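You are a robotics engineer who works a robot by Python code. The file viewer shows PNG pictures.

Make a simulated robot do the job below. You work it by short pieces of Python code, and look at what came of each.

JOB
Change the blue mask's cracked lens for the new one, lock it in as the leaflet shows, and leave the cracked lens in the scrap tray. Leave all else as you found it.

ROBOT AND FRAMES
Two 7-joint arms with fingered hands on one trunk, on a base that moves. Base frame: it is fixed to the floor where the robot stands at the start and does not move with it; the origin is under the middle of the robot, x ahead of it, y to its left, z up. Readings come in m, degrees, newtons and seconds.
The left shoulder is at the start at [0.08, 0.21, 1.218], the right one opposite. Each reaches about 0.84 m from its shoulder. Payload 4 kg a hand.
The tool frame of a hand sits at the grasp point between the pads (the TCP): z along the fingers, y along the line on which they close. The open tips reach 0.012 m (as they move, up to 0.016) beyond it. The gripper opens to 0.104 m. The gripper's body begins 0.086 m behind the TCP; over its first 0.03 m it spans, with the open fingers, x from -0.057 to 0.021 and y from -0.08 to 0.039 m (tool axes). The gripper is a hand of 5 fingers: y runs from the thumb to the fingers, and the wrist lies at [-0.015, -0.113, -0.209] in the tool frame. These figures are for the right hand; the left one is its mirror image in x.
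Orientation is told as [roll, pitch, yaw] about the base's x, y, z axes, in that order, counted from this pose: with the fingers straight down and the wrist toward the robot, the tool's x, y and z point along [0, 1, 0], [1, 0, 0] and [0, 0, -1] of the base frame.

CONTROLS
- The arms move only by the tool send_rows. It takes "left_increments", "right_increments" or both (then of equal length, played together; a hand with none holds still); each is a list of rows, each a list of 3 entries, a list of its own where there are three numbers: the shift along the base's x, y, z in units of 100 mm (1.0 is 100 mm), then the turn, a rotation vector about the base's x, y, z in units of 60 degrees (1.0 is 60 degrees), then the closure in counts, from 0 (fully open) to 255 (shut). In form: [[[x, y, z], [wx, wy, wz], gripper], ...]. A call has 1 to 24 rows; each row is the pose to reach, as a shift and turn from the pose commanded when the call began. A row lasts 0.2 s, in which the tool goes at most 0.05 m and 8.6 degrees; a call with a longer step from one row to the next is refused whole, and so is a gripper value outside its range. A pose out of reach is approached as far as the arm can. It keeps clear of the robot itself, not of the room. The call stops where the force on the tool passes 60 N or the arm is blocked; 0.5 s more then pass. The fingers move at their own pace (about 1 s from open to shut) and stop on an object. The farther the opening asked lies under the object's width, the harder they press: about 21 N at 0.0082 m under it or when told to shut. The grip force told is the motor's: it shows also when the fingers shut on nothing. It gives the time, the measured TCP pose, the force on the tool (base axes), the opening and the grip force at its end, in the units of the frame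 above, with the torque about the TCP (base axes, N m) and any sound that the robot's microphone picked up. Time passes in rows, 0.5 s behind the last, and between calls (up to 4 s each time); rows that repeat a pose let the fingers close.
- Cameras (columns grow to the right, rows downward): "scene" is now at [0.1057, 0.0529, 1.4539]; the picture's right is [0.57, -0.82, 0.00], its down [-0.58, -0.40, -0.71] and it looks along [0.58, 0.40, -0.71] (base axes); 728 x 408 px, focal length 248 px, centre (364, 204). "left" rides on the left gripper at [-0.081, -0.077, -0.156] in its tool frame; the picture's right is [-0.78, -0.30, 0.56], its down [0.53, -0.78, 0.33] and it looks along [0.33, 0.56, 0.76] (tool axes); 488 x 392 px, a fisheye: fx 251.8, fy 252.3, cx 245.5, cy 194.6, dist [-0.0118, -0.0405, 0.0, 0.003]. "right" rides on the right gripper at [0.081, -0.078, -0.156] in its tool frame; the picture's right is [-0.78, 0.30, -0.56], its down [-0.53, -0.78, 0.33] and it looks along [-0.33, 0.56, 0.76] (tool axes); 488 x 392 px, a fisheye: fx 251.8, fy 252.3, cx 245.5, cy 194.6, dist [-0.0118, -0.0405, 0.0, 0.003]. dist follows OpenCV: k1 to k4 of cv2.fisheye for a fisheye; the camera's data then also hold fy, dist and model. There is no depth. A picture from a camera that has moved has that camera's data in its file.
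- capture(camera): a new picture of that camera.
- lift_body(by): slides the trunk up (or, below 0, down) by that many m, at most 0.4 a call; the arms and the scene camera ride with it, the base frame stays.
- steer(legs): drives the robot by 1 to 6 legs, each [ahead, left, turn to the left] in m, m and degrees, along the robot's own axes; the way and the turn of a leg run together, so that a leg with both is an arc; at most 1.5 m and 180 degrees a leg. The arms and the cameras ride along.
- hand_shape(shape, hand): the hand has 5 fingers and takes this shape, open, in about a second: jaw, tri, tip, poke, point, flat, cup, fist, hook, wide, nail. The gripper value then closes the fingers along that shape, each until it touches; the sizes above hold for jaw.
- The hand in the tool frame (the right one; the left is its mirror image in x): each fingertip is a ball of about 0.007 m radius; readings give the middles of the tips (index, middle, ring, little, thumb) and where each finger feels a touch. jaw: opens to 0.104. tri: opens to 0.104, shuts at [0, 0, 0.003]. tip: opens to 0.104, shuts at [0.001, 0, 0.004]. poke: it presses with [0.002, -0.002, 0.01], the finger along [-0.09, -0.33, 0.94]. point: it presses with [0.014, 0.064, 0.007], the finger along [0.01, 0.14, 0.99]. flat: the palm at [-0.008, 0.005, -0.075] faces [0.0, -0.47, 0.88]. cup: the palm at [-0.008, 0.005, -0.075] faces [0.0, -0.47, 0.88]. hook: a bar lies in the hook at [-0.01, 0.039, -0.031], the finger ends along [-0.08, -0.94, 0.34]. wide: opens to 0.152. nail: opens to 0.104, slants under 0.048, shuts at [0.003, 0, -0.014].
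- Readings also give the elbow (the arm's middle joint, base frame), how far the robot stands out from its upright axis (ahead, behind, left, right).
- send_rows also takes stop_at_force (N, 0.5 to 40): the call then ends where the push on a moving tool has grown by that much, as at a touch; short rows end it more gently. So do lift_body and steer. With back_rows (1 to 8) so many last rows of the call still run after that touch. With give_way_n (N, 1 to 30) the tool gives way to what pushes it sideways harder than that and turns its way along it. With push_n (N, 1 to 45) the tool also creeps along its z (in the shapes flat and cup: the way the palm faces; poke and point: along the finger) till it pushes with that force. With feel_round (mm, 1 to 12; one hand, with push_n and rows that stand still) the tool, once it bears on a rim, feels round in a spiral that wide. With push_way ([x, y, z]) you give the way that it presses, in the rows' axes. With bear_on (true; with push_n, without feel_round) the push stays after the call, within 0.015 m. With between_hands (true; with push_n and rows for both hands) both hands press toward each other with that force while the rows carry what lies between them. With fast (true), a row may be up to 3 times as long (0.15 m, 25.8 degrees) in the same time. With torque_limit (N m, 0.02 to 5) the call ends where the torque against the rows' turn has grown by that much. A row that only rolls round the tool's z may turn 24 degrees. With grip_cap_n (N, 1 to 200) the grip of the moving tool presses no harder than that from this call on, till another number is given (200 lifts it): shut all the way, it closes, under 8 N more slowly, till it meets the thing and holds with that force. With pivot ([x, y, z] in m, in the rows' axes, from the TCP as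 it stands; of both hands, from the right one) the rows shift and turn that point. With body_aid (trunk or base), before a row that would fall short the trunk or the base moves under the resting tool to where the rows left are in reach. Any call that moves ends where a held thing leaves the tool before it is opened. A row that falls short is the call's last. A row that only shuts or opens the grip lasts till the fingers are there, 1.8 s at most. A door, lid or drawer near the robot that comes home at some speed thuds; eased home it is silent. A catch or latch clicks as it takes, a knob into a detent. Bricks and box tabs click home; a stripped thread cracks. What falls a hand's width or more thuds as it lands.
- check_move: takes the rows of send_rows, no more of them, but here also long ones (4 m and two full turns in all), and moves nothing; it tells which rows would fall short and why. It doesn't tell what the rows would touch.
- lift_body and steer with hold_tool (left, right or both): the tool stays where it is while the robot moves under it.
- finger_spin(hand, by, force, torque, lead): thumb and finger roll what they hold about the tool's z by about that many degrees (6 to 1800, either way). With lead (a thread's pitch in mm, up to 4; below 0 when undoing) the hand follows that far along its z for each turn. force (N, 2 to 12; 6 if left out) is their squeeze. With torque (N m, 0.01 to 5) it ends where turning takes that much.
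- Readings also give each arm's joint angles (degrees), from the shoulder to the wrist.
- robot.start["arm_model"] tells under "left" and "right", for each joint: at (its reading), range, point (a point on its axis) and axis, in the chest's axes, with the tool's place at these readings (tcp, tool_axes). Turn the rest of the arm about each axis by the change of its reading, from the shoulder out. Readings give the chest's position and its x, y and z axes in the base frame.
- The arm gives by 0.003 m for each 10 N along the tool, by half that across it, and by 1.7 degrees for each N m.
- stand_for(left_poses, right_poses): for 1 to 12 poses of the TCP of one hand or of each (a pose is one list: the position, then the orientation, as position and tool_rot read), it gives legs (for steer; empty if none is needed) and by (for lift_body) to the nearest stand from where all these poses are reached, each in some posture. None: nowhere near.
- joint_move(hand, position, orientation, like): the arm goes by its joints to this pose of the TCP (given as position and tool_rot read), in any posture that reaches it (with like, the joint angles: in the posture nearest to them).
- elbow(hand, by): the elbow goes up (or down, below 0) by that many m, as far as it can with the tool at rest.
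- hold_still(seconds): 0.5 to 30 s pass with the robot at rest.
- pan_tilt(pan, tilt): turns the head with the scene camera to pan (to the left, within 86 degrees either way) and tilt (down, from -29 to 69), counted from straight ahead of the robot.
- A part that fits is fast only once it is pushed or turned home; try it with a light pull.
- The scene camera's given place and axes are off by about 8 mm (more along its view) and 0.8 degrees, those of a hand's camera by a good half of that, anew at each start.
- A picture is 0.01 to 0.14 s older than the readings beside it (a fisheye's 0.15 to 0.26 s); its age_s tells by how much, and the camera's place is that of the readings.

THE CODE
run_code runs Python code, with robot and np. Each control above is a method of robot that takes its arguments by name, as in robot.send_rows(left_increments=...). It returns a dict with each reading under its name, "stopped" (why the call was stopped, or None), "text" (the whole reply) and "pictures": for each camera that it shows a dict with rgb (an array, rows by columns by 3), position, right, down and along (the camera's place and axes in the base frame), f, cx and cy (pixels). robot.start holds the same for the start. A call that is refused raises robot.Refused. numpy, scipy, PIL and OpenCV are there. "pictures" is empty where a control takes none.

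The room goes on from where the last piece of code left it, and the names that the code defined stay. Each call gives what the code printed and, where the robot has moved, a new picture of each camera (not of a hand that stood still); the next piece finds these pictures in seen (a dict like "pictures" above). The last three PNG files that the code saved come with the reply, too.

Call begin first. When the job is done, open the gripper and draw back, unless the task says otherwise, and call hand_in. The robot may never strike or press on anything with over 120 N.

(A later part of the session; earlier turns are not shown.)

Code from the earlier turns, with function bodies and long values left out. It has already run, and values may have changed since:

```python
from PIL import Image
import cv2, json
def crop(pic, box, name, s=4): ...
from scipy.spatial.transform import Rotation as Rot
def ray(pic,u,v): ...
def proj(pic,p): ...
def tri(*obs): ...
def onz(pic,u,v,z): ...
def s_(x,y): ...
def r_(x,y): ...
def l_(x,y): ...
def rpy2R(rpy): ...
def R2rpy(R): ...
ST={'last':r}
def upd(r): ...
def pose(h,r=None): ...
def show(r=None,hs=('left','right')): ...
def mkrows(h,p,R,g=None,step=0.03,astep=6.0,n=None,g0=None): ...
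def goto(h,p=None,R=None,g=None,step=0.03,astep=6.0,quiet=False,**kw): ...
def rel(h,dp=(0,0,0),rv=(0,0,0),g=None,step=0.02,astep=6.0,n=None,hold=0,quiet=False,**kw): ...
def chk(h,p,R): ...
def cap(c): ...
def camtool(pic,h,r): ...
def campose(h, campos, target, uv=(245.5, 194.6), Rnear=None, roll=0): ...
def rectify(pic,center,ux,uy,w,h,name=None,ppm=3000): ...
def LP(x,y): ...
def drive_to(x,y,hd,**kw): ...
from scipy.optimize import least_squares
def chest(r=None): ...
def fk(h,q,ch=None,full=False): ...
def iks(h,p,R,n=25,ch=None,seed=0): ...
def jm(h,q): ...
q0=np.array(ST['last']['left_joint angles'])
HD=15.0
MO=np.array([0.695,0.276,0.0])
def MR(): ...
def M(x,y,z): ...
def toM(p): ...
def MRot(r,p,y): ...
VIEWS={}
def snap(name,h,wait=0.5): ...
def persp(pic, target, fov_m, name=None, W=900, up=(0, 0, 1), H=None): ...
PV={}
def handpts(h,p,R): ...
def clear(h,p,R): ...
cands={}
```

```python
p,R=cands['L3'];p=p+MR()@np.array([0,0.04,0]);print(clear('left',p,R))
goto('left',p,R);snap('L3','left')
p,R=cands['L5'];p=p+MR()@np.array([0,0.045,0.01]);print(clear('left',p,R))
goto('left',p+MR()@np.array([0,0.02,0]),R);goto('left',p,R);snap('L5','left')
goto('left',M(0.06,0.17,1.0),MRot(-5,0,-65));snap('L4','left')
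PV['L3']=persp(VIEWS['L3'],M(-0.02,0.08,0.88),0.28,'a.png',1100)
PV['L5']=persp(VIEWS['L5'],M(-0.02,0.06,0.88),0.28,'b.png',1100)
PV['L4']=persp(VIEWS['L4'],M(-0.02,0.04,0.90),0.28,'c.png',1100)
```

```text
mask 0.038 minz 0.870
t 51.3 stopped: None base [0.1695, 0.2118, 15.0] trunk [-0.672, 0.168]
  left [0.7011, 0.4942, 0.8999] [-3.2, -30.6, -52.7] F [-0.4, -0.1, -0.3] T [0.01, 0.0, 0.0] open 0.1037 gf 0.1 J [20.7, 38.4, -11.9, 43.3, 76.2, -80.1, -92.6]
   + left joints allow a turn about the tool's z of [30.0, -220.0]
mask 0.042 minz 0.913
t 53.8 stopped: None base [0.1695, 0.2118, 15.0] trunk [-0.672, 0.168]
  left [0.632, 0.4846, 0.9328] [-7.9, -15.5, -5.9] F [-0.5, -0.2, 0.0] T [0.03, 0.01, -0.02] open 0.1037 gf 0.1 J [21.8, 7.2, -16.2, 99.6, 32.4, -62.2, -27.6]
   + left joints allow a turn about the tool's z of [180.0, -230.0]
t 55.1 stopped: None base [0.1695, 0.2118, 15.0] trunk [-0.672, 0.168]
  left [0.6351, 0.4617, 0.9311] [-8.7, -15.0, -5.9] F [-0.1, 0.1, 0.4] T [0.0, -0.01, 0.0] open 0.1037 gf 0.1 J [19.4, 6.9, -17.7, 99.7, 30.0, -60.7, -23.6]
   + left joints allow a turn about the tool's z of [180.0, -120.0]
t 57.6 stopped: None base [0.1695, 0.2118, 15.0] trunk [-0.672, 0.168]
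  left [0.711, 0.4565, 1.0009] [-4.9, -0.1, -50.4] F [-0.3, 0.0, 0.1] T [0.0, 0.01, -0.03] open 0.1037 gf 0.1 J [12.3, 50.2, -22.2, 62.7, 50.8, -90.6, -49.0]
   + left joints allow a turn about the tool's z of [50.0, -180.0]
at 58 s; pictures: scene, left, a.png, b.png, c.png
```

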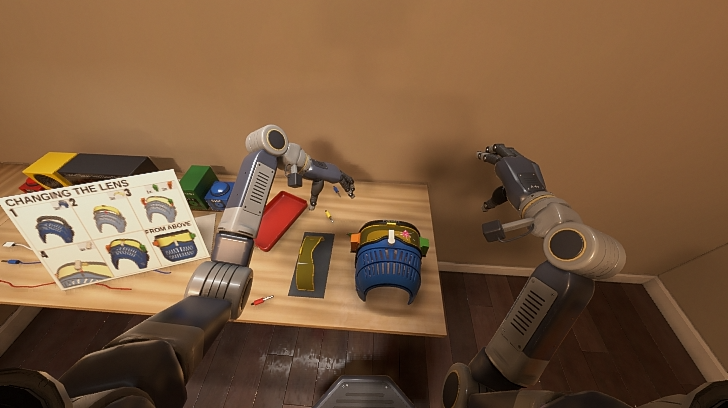

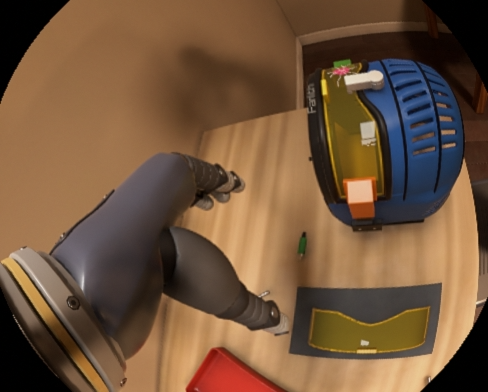

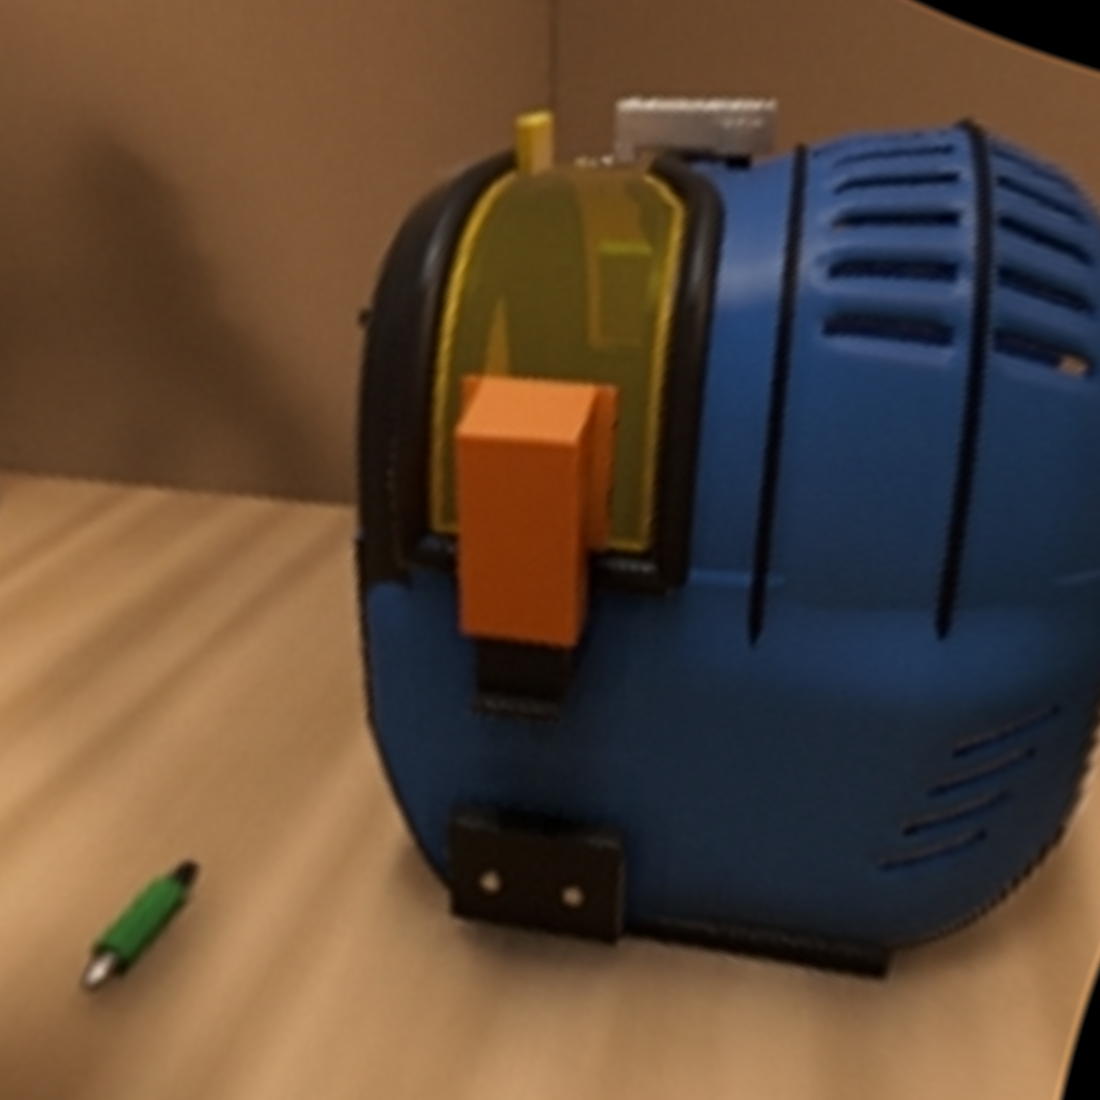

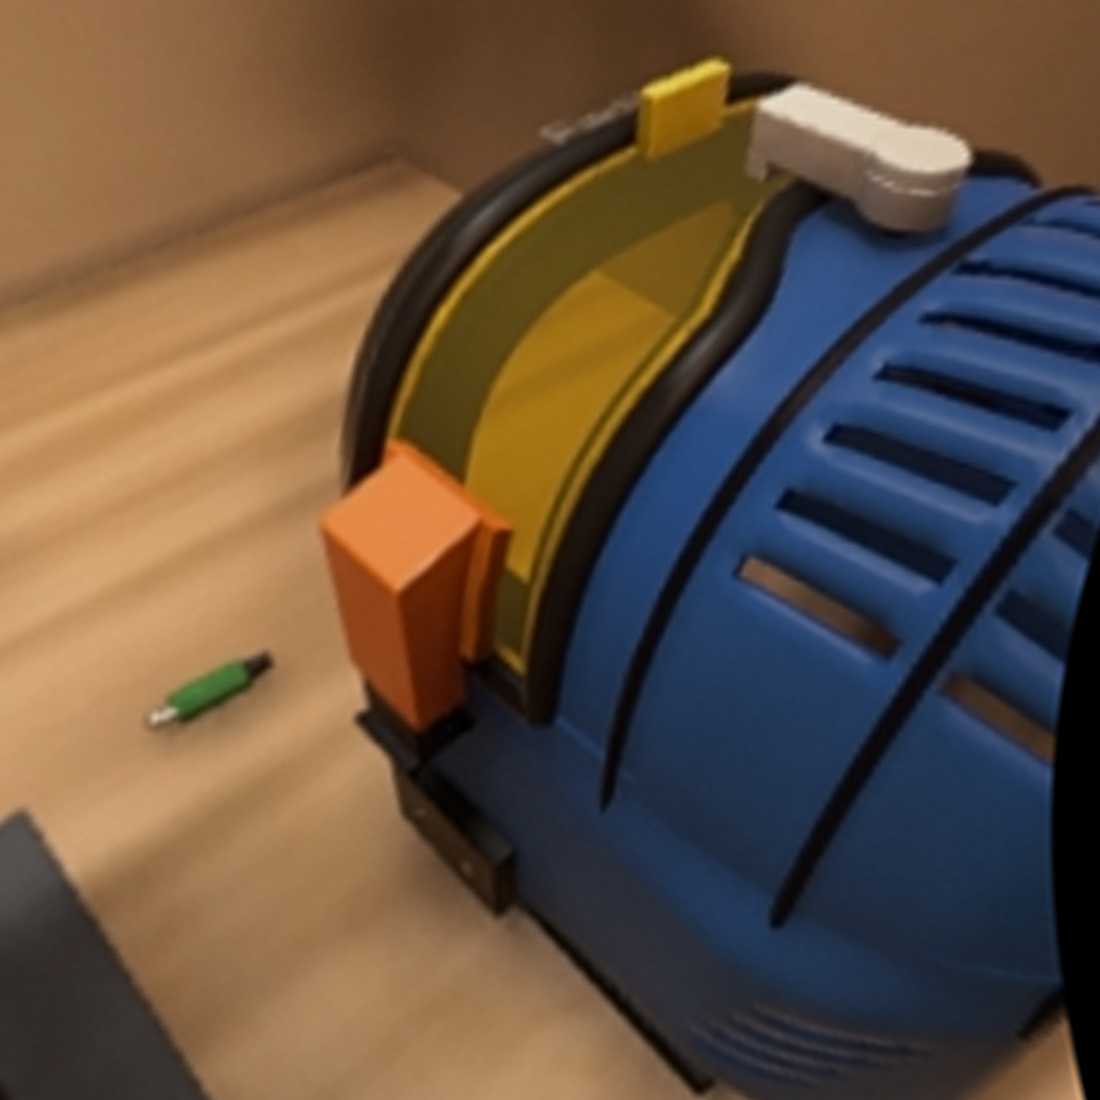

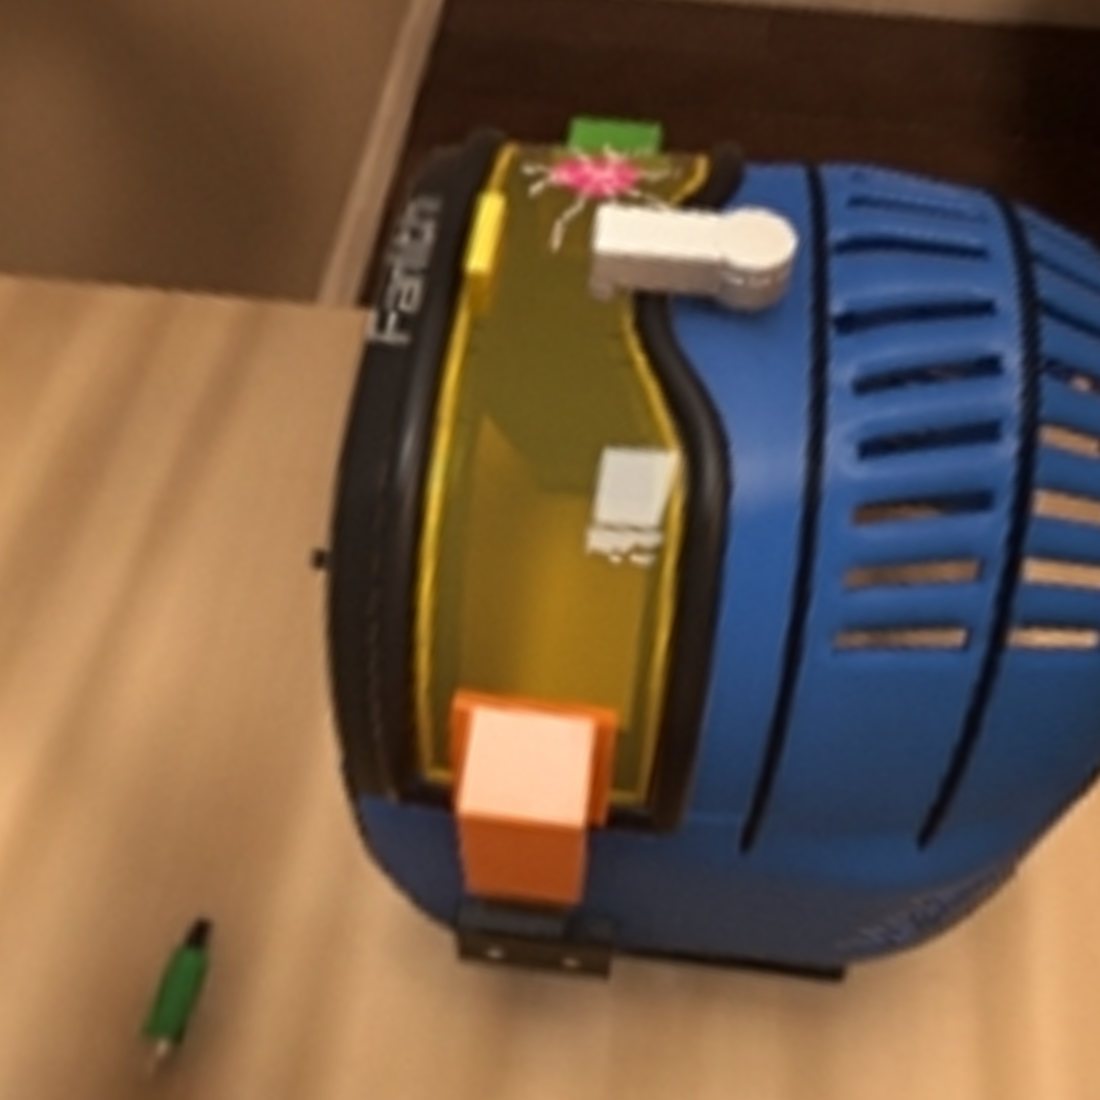

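```python
goto('left',M(-0.02,0.30,1.02),MRot(0,-10,-10));snap('L6','left')
goto('right',M(-0.02,-0.11,1.03),MRot(0,0,0));snap('R1','right')
goto('right',M(0.0,-0.19,0.95),MRot(0,0,25));snap('R2','right')
p,R=M(0.06,-0.21,0.90),MRot(4,-31,67);print(clear('right',p,R));chk('right',p,R)
PV['R1']=persp(VIEWS['R1'],M(-0.02,0,0.93),0.32,'a.png',1100)
PV['R2']=persp(VIEWS['R2'],M(-0.02,-0.04,0.90),0.28,'b.png',1100)
```

```text
t 61.2 stopped: None base [0.1695, 0.2118, 15.0] trunk [-0.672, 0.168]
  left [0.5959, 0.5593, 1.0188] [0.1, -9.6, 5.2] F [1.2, 0.1, 0.1] T [-0.03, -0.04, -0.05] open 0.1037 gf 0.1 J [27.8, 16.2, -18.3, 113.4, 18.0, -83.2, -12.6]
   + left joints allow a turn about the tool's z of [200.0, -220.0]
t 64.3 stopped: None base [0.1695, 0.2118, 15.0] trunk [-0.672, 0.168]
  right [0.7062, 0.1669, 1.0304] [-0.2, -0.1, 15.3] F [0.0, 0.1, -0.6] T [0.0, -0.04, 0.0] open 0.1035 gf 0.0 J [-23.6, 27.2, 25.5, 109.1, -9.4, -96.2, -8.0]
   + right joints allow a turn about the tool's z of [190.0, -200.0]
t 66.2 stopped: None base [0.1695, 0.2118, 15.0] trunk [-0.672, 0.168]
  right [0.7422, 0.0911, 0.9495] [0.2, 0.3, 40.3] F [0.0, -0.2, 0.6] T [0.0, 0.01, -0.01] open 0.1035 gf 0.0 J [-5.2, 26.0, 31.2, 92.1, 15.0, -90.6, -48.1]
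   + right joints allow a turn about the tool's z of [210.0, -160.0]
mask 0.038 minz 0.867
every row is in reach
right fingertips at the last pose, as now bent (base frame): [[0.809, 0.141, 0.929], [0.826, 0.14, 0.928], [0.842, 0.136, 0.93], [0.857, 0.123, 0.944], [0.8, 0.04, 0.869]]
at 67 s; pictures: scene, right, left, a.png, b.png
```

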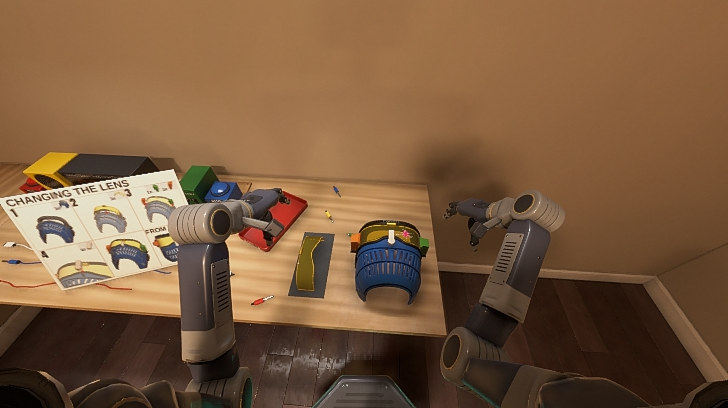

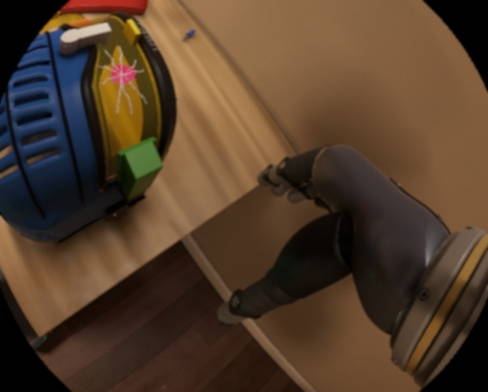

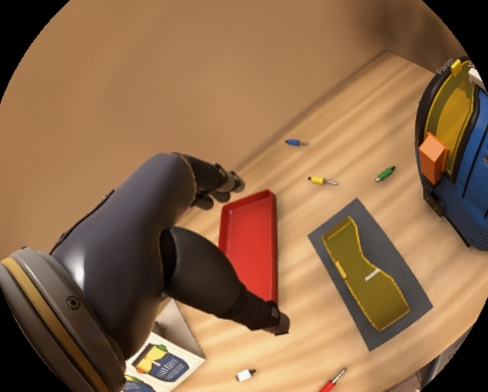

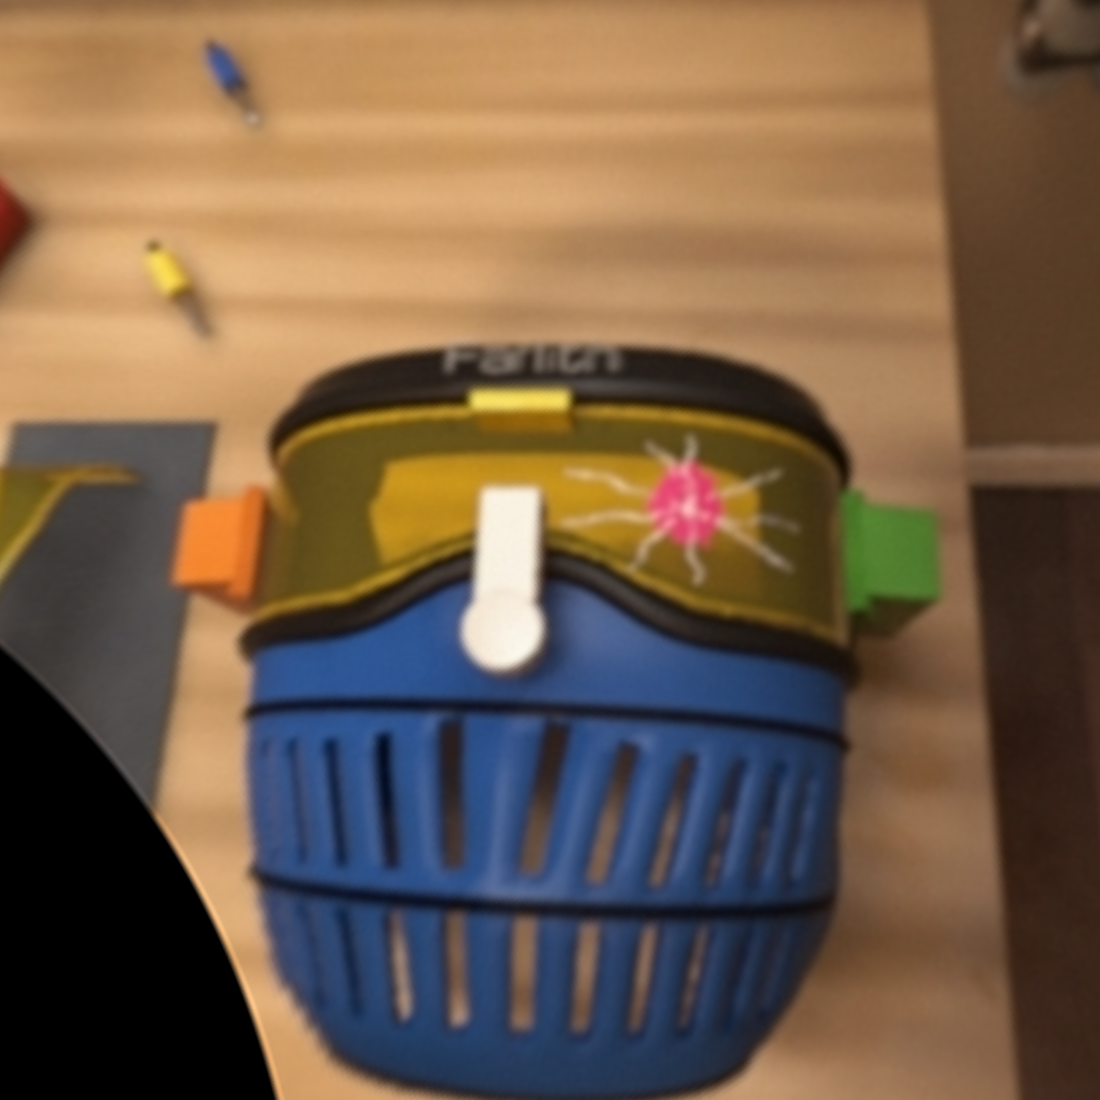

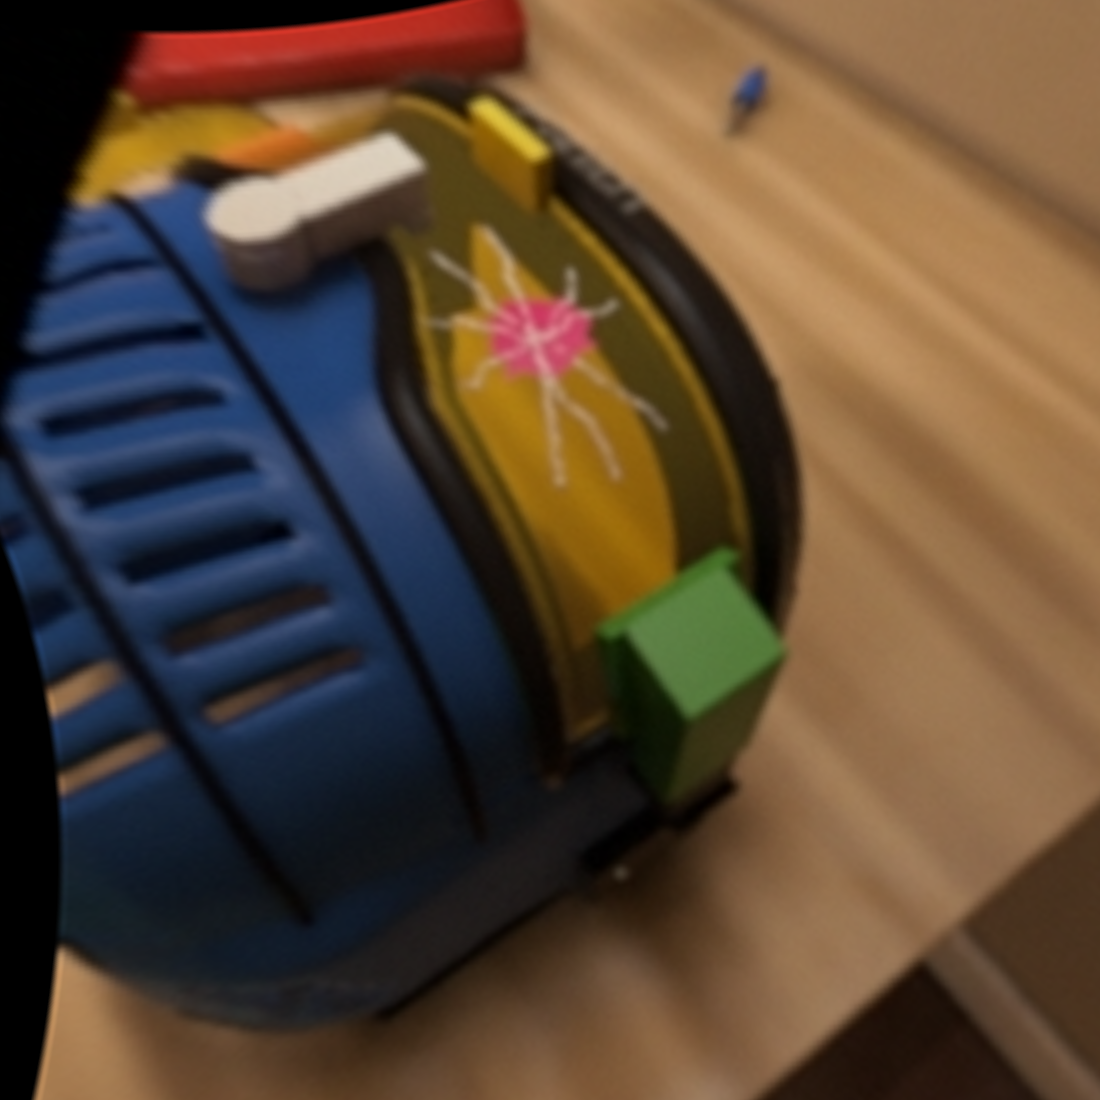

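```python
goto('right',M(0.06,-0.21,0.90),MRot(4,-31,67));snap('R3','right')
goto('right',M(0.06,-0.17,1.0),MRot(5,0,65));snap('R4','right')
goto('right',M(-0.01,-0.22,0.96),MRot(8,-15,21),quiet=True)
goto('right',M(-0.01,-0.197,0.93),MRot(8,-15,21));snap('R5','right')
PV['R3']=persp(VIEWS['R3'],M(-0.02,-0.08,0.88),0.28,'a.png',1100)
PV['R5']=persp(VIEWS['R5'],M(-0.02,-0.06,0.88),0.28,'b.png',1100)
PV['R4']=persp(VIEWS['R4'],M(-0.02,-0.04,0.90),0.28,'c.png',1100)
```

```text
t 69.0 stopped: None base [0.1695, 0.2118, 15.0] trunk [-0.672, 0.168]
  right [0.8079, 0.088, 0.9008] [4.3, -31.1, 81.6] F [0.0, -0.9, 0.3] T [-0.03, -0.01, 0.01] open 0.1035 gf 0.0 J [27.9, 57.5, 30.4, 11.0, 36.9, -93.9, -112.7]
   + right joints allow a turn about the tool's z of [210.0, 0.0]
t 71.2 stopped: None base [0.1695, 0.2118, 15.0] trunk [-0.672, 0.168]
  right [0.7973, 0.1283, 1.0002] [4.8, 0.1, 80.2] F [0.1, -0.1, -0.1] T [0.0, 0.03, -0.02] open 0.1035 gf 0.0 J [7.1, 54.1, 21.0, 55.4, 21.3, -107.2, -76.9]
   + right joints allow a turn about the tool's z of [200.0, -40.0]
t 74.5 stopped: None base [0.1695, 0.2118, 15.0] trunk [-0.672, 0.168]
  right [0.7353, 0.0838, 0.9284] [8.1, -15.0, 36.3] F [0.0, 0.7, 0.9] T [-0.01, 0.0, -0.01] open 0.1035 gf 0.0 J [-4.5, 16.7, 40.2, 91.7, 36.7, -81.2, -54.5]
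   + right joints allow a turn about the tool's z of [240.0, -160.0]
at 75 s; pictures: scene, right, a.png, b.png, c.png
```

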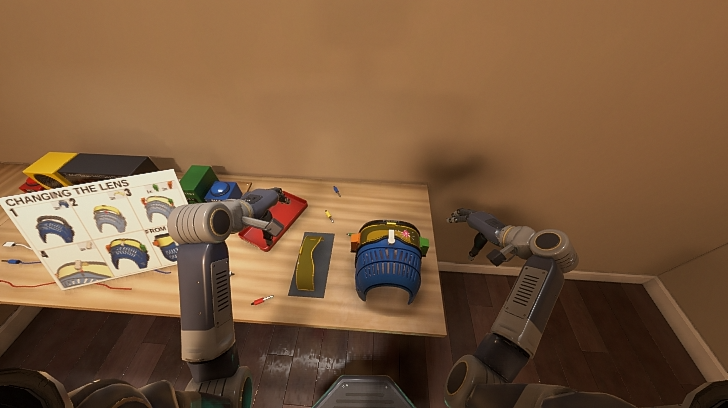

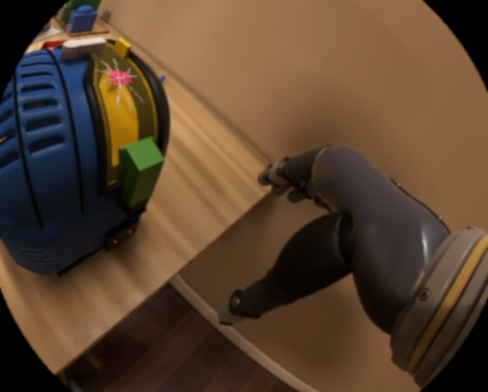

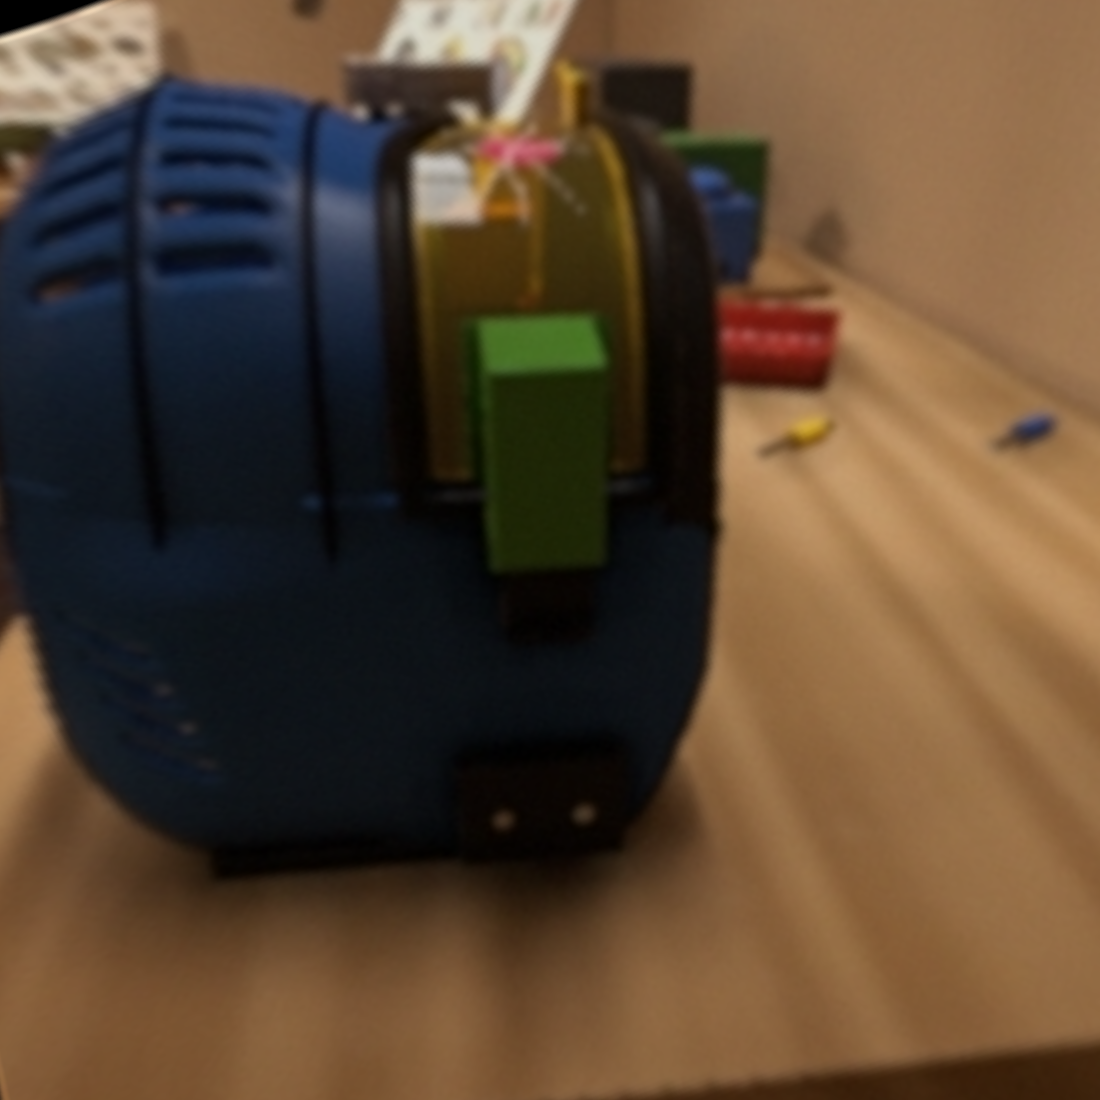

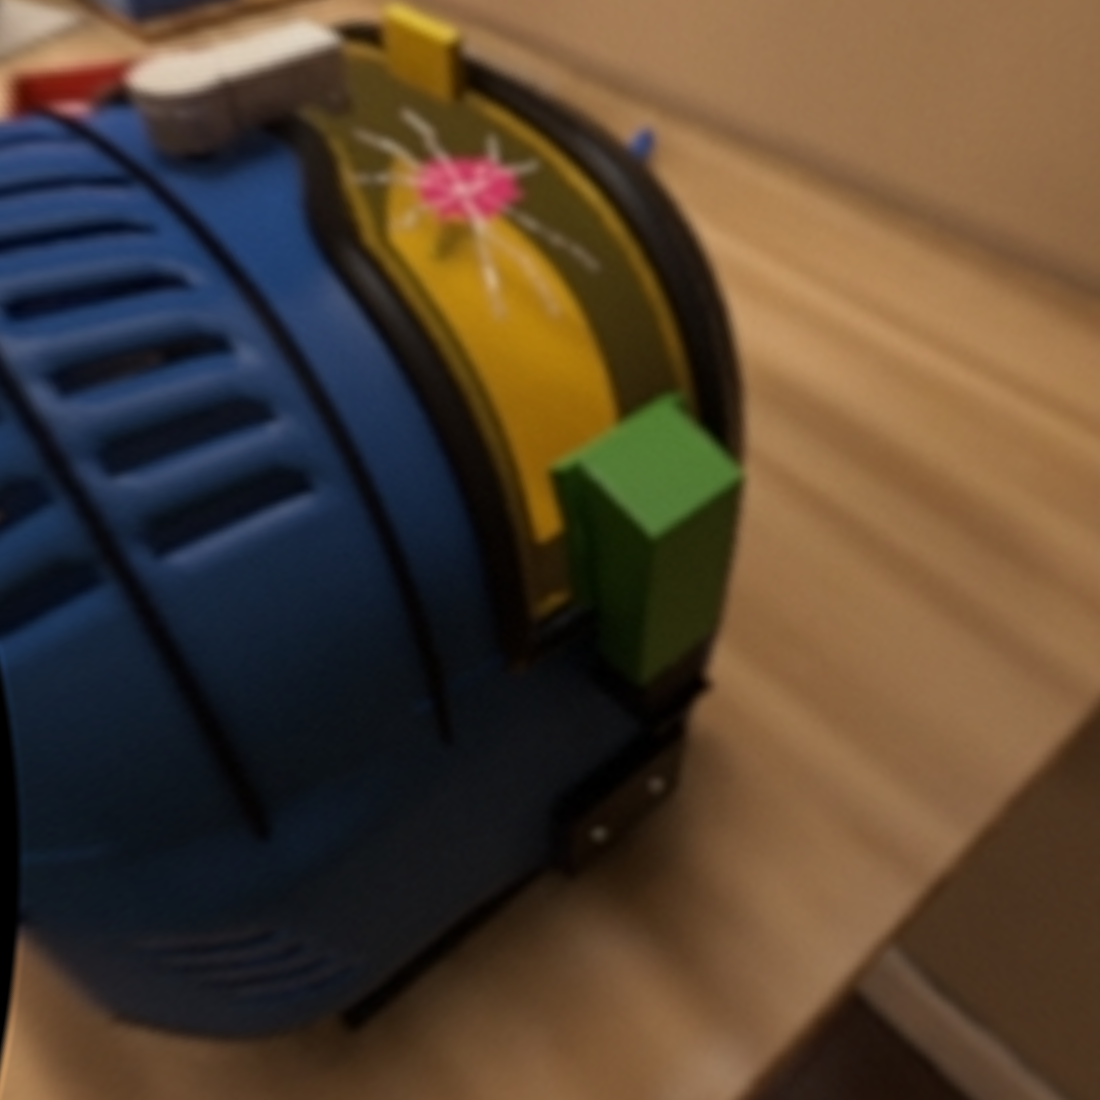

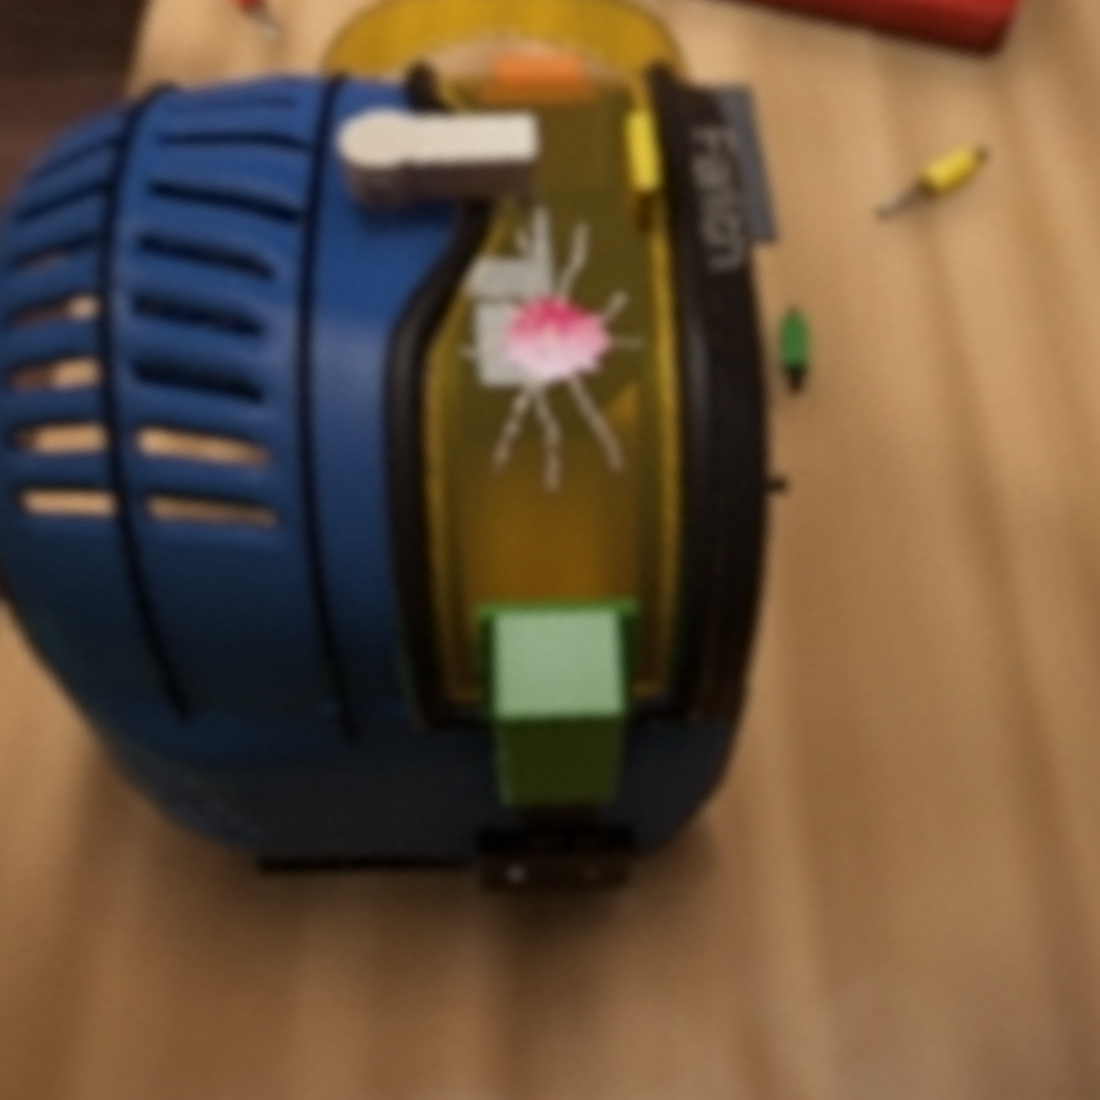

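```python
OBS={
'L1':dict(oOF=(146,504),oON=(128,585),cFL=(525,528),cFR=(585,531),cC=(547,674),tFL=(509,426),tNL=(509,446),tFR=(608,433),tNR=(608,451),gOF=(891,570),gON=(896,655),pink=(701,558),yB=(37,200),yT=(96,305),bT=(165,83)),
'L2':dict(oOF=(280,703),oON=(368,781),oIN=(438,695),oIF=(348,619),oPF=(349,600),oPN=(472,698),oBN=(397,858),cFL=(681,245),cFR=(723,211),cC=(853,304),tFL=(560,216),tNL=(576,224),tFR=(637,164),tNR=(650,172),pink=(785,207),gOF=(851,187),gON=(931,224),pT=(122,784),pB=(229,707)),
'L3':dict(oOF=(456,434),oON=(578,441),oIN=(594,387),oBF=(461,632),oBN=(577,647),sL1=(490,881),sL2=(573,896),pT=(88,985),pB=(191,866),tFL=(516,121),cFL=(616,104),fLN=(886,977)),
'L5':dict(oOF=(320,523),oON=(400,594),oIN=(479,520),oPF=(398,441),oPN=(513,530),oBN=(418,731),cFL=(756,103),cFR=(797,84),cC=(920,150),tFL=(638,90),tNL=(653,96),tFR=(718,57),tNR=(731,63),sL2=(467,866),pT=(148,723),pB=(270,660),fLN=(705,1093)),
'L4':dict(oOF=(459,812),oON=(587,821),oIN=(594,716),oIF=(471,708),oPF=(455,690),oPN=(616,709),oBF=(468,895),oBN=(582,904),cFL=(594,250),cFR=(596,207),cC=(757,241),tFL=(467,273),tNL=(486,275),tFR=(486,193),tNR=(503,194),gOF=(573,119),gON=(661,123),pink=(600,177),sL1=(496,953),sL2=(571,962),pT=(158,1060),pB=(203,922),fLN=(843,979)),
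'R1':dict(oOF=(187,501),oON=(172,585),cFL=(481,487),cFR=(541,488),cC=(502,631),tFL=(470,391),tNL=(470,410),tFR=(571,392),tNR=(571,412),gOF=(935,510),gON=(938,598),pink=(688,505),yB=(152,245),yT=(209,333),bT=(254,122)),
'R2':dict(gOF=(785,652),gON=(688,720),gIN=(626,635),gPF=(727,547),gPN=(597,633),cFL=(392,133),cFR=(425,165),cC=(252,209),tNL=(470,102),tFL=(487,96),tFR=(552,155),tNR=(538,163),pink=(536,337),sR2=(621,873),fRN=(378,1022),bT=(729,133)),
'R3':dict(gOF=(607,365),gON=(488,374),gIN=(478,324),gBF=(605,566),gBN=(491,572),sR1=(584,813),sR2=(503,820),fRN=(213,879),yT=(762,455),yB=(833,424),bT=(995,447)),
'R5':dict(gOF=(743,471),gON=(654,537),gIN=(578,463),gPF=(673,394),gPN=(551,469),gBN=(642,687),sR1=(657,784),sR2=(599,833),pink=(463,188),cFL=(310,20),cFR=(342,39),cC=(172,72),tFR=(459,33),tNR=(446,38),fRN=(349,1028)),
'R4':dict(gOF=(624,713),gON=(496,716),gIN=(494,614),gPF=(638,602),gPN=(477,605),gBN=(503,805),gBF=(614,803),cFL=(534,114),cFR=(538,158),cC=(376,139),tFR=(660,188),tNR=(640,190),tFL=(646,111),tNL=(626,113),sR2=(516,874),sR1=(592,874),yT=(880,214),yB=(987,151),pB=(796,387),fRN=(260,871)),
}
def camR(pic): return np.stack([pic['right'],pic['down'],pic['along']],1)
names=sorted({k for o in OBS.values() for k in o});vn=list(OBS)
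X0=np.array([tri(*[(PV[v],*OBS[v][n]) for v in vn if n in OBS[v]])[0] for n in names])
DIRS={v:{n:np.linalg.solve(camR(VIEWS[v]),ray(PV[v],*uv)[1]) for n,uv in OBS[v].items()} for v in vn}
def ba(x):
    cal={'left':x[:6],'right':x[6:12]};dv=x[12:12+6*len(vn)].reshape(-1,6);X=x[12+6*len(vn):].reshape(-1,3)
    res=[x[[0,1,2,6,7,8]]/0.004,x[[3,4,5,9,10,11]]/0.008,dv[:,:3].ravel()/0.0007,dv[:,3:].ravel()/0.002]
    for i,v in enumerate(vn):
        pic=VIEWS[v];c=cal[pic['h']];Rc=camR(pic)
        pos=pic['position']+Rc@c[:3]+dv[i,:3];R=Rot.from_rotvec(dv[i,3:]).as_matrix()@Rc@Rot.from_rotvec(c[3:]).as_matrix()
        idx=[names.index(n) for n in DIRS[v]];D=np.array(list(DIRS[v].values()))
        q=(X[idx]-pos)@R;q/=np.linalg.norm(q,axis=1)[:,None]
        res.append(((q-D/np.linalg.norm(D,axis=1)[:,None])/0.002).ravel())
    return np.concatenate(res)
x0=np.r_[np.zeros(12+6*len(vn)),X0.ravel()]
s=least_squares(ba,x0,loss='soft_l1',x_scale=0.001)
print(np.sqrt(np.mean(ba(x0)**2)),np.sqrt(np.mean(s.fun**2)))
cov=np.linalg.inv(s.jac.T@s.jac)
CAL={'left':s.x[:6],'right':s.x[6:12]}
print('cal',(s.x[:12]*1000).round(1),(np.sqrt(np.diag(cov))[:12]*1000).round(1))
print((s.x[12:12+6*len(vn)].reshape(-1,6)*1000).round(1))
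X=dict(zip(names,s.x[12+6*len(vn):].reshape(-1,3)))
for n in names: print(n,X[n].round(4),toM(X[n]))
```

```text
5.13459532829257 0.5452844595936723
cal [-3.3 -4.9  6.5  0.4  6.2 -1.2 -8.5  1.8  2.8 -2.6 -0.4  8.6] [1.7 1.4 2.3 3.6 3.2 3.2 1.8 1.3 2.3 3.7 3.2 3.2]
[[-0.5  0.2 -1.  -0.1  1.4  0.2]
 [ 0.3  0.2 -0.2 -0.3 -0.1  0.3]
 [-0.1  0.   0.  -0.1 -0.1 -0. ]
 [ 0.5 -0.   0.2  0.7 -0.3 -0.5]
 [-0.5 -0.1  1.9 -1.1  0.2  0.2]
 [ 0.1 -0.4  0.3 -0.2 -0.5 -0.8]
 [ 0.1  0.4 -0.5  0.1 -1.3  2.9]
 [-0.  -0.2 -0.2 -1.1  0.4  0.5]
 [ 0.2  0.3 -0.   0.2  0.2 -0.6]
 [-0.2 -0.4  0.3 -0.3  0.6 -0.9]]
bT [0.9069 0.5172 0.7847] [0.2671 0.1781 0.7847]
cC [0.6367 0.2695 0.9844] [-0.058   0.0088  0.9844]
cFL [0.6679 0.2828 0.984 ] [-0.0244  0.0135  0.984 ]
cFR [0.6708 0.2696 0.9839] [-2.510e-02  1.000e-04  9.839e-01]
fLN [0.5618 0.346  0.78  ] [-0.1106  0.1021  0.78  ]
fRN [0.5986 0.1699 0.7802] [-0.1205 -0.0775  0.7802]
gBF [0.7063 0.1715 0.8812] [-0.0161 -0.1039  0.8812]
gBN [0.6809 0.1659 0.8818] [-0.0421 -0.1027  0.8818]
gIN [0.6767 0.1864 0.9329] [-0.0409 -0.0818  0.9329]
gOF [0.706  0.1727 0.9279] [-0.0161 -0.1026  0.9279]
gON [0.6812 0.1673 0.9276] [-0.0415 -0.1014  0.9276]
gPF [0.7059 0.1975 0.9303] [-0.0098 -0.0786  0.9303]
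gPN [0.6724 0.1898 0.9307] [-0.0441 -0.0774  0.9307]
oBF [0.6612 0.388  0.8826] [-0.0036  0.117   0.8826]
oBN [0.6365 0.3813 0.8816] [-0.0292  0.1169  0.8816]
oIF [0.6663 0.3663 0.9332] [-0.0043  0.0946  0.9332]
oIN [0.6415 0.361  0.933 ] [-0.0296  0.096   0.933 ]
oOF [0.6617 0.3859 0.9276] [-0.0038  0.1147  0.9276]
oON [0.6369 0.3806 0.9283] [-0.0291  0.1161  0.9283]
oPF [0.6711 0.3635 0.9317] [-4.000e-04  9.080e-02  9.317e-01]
oPN [0.6383 0.3556 0.9299] [-0.0342  0.0915  0.9299]
pB [0.7496 0.393  0.7854] [0.083  0.0989 0.7854]
pT [0.7453 0.4356 0.7851] [0.0899 0.1411 0.7851]
pink [0.6799 0.2374 0.9645] [-0.0245 -0.0334  0.9645]
sL1 [0.6608 0.3782 0.8024] [-0.0066  0.1076  0.8024]
sL2 [0.6396 0.3731 0.8012] [-0.0284  0.1081  0.8012]
sR1 [0.7015 0.1801 0.8017] [-0.0185 -0.0943  0.8017]
sR2 [0.6796 0.1762 0.8008] [-0.0407 -0.0924  0.8008]
tFL [0.692  0.2932 0.9803] [0.0015 0.0174 0.9803]
tFR [0.6968 0.2693 0.9801] [-0.     -0.007   0.9801]
tNL [0.6877 0.2922 0.9803] [-0.0029  0.0175  0.9803]
tNR [0.693  0.2683 0.9799] [-0.0039 -0.0069  0.9799]
yB [0.8233 0.546  0.7858] [0.1938 0.2276 0.7858]
yT [0.7795 0.4984 0.7846] [0.1391 0.193  0.7846]
at 75 s; pictures: none, as the robot has not moved
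```

```python
def fix(pic,h=None):
    h=h or pic.get('h')
    if pic.get('fixed') or h not in CAL: return pic
    c=CAL[h];Rc=camR(pic);R=Rc@Rot.from_rotvec(c[3:]).as_matrix()
    o=dict(pic);o.update(position=pic['position']+Rc@c[:3],right=R[:,0],down=R[:,1],along=R[:,2],fixed=True,raw=pic);return o
for k in list(VIEWS): VIEWS[k]=fix(VIEWS[k])
def snap(name,h,wait=0.5):
    r=upd(robot.hold_still(seconds=wait)) if wait else ST['last']
    pic=dict(cap(h))
    if h!='scene': pic['tp'],pic['tR']=pose(h,r);pic['tips']=np.array(r[h+'_fingertips'])
    pic['h']=h;pic=fix(pic);VIEWS[name]=pic;return pic
d=(X['oON']+X['oOF']+X['sL1']+X['sL2']+X['fLN'])-(X['gON']+X['gOF']+X['sR1']+X['sR2']+X['fRN'])
HD=float(np.degrees(np.arctan2(-d[0],d[1])));MO=(X['oON']+X['oOF']+X['gON']+X['gOF'])/4;MO[2]=0
print(HD,MO)
for n in names: print(n,toM(X[n]))
def mark(pv,pts,name,col=(255,0,0),r=4,labels=None):
    im=np.ascontiguousarray(pv['rgb']).copy()
    for i,p in enumerate(pts):
        u,v=proj(pv,np.array(p,float));cv2.circle(im,(int(round(u)),int(round(v))),r,col,1 if r>3 else -1)
        if labels: cv2.putText(im,labels[i],(int(u)+5,int(v)-5),0,0.5,col,1)
    Image.fromarray(im).save(name);return im
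ims=[]
for v in('L5','R5'):
    pic=VIEWS[v];h=pic['h'];tips=np.array(ST['last'][h+'_fingertips'])
    pv=persp(pic,pic['tp'],0.2,None,800,up=-pic['down'])
    ims.append(mark(pv,[pic['tp']+pic['tR']@t for t in tips],'x.png',r=27))
Image.fromarray(np.hstack(ims)).save('a.png')
```

```text
11.679335254431008 [0.67142041 0.27661252 0.        ]
bT [0.2793 0.1879 0.7847]
cC [-0.0354  0.      0.9844]
cFL [-0.0022  0.0067  0.984 ]
cFR [-0.0021 -0.0068  0.9839]
fLN [-0.0933  0.0901  0.78  ]
fRN [-0.0929 -0.0897  0.7802]
gBF [ 0.0129 -0.11    0.8812]
gBN [-0.0131 -0.1103  0.8818]
gIN [-0.0131 -0.0894  0.9329]
gOF [ 0.0128 -0.1087  0.9279]
gON [-0.0126 -0.109   0.9276]
gPF [ 0.0177 -0.0844  0.9303]
gPN [-0.0166 -0.0852  0.9307]
oBF [0.0126 0.1112 0.8826]
oBN [-0.013   0.1096  0.8816]
oIF [0.0132 0.0888 0.9332]
oIN [-0.0122  0.0887  0.933 ]
oOF [0.0126 0.109  0.9276]
oON [-0.0128  0.1088  0.9283]
oPF [0.0173 0.0852 0.9317]
oPN [-0.0164  0.084   0.9299]
pB [0.1001 0.0982 0.7854]
pT [0.1046 0.1407 0.7851]
pink [ 4.000e-04 -4.010e-02  9.645e-01]
sL1 [0.0101 0.1016 0.8024]
sL2 [-0.0116  0.1009  0.8012]
sR1 [ 0.01   -0.1006  0.8017]
sR2 [-0.0123 -0.1     0.8008]
tFL [0.0235 0.0121 0.9803]
tFR [ 0.0233 -0.0123  0.9801]
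tNL [0.0191 0.012  0.9803]
tNR [ 0.0195 -0.0125  0.9799]
yB [0.2032 0.233  0.7858]
yT [0.1507 0.1953 0.7846]
at 75 s; pictures: x.png, a.png
```

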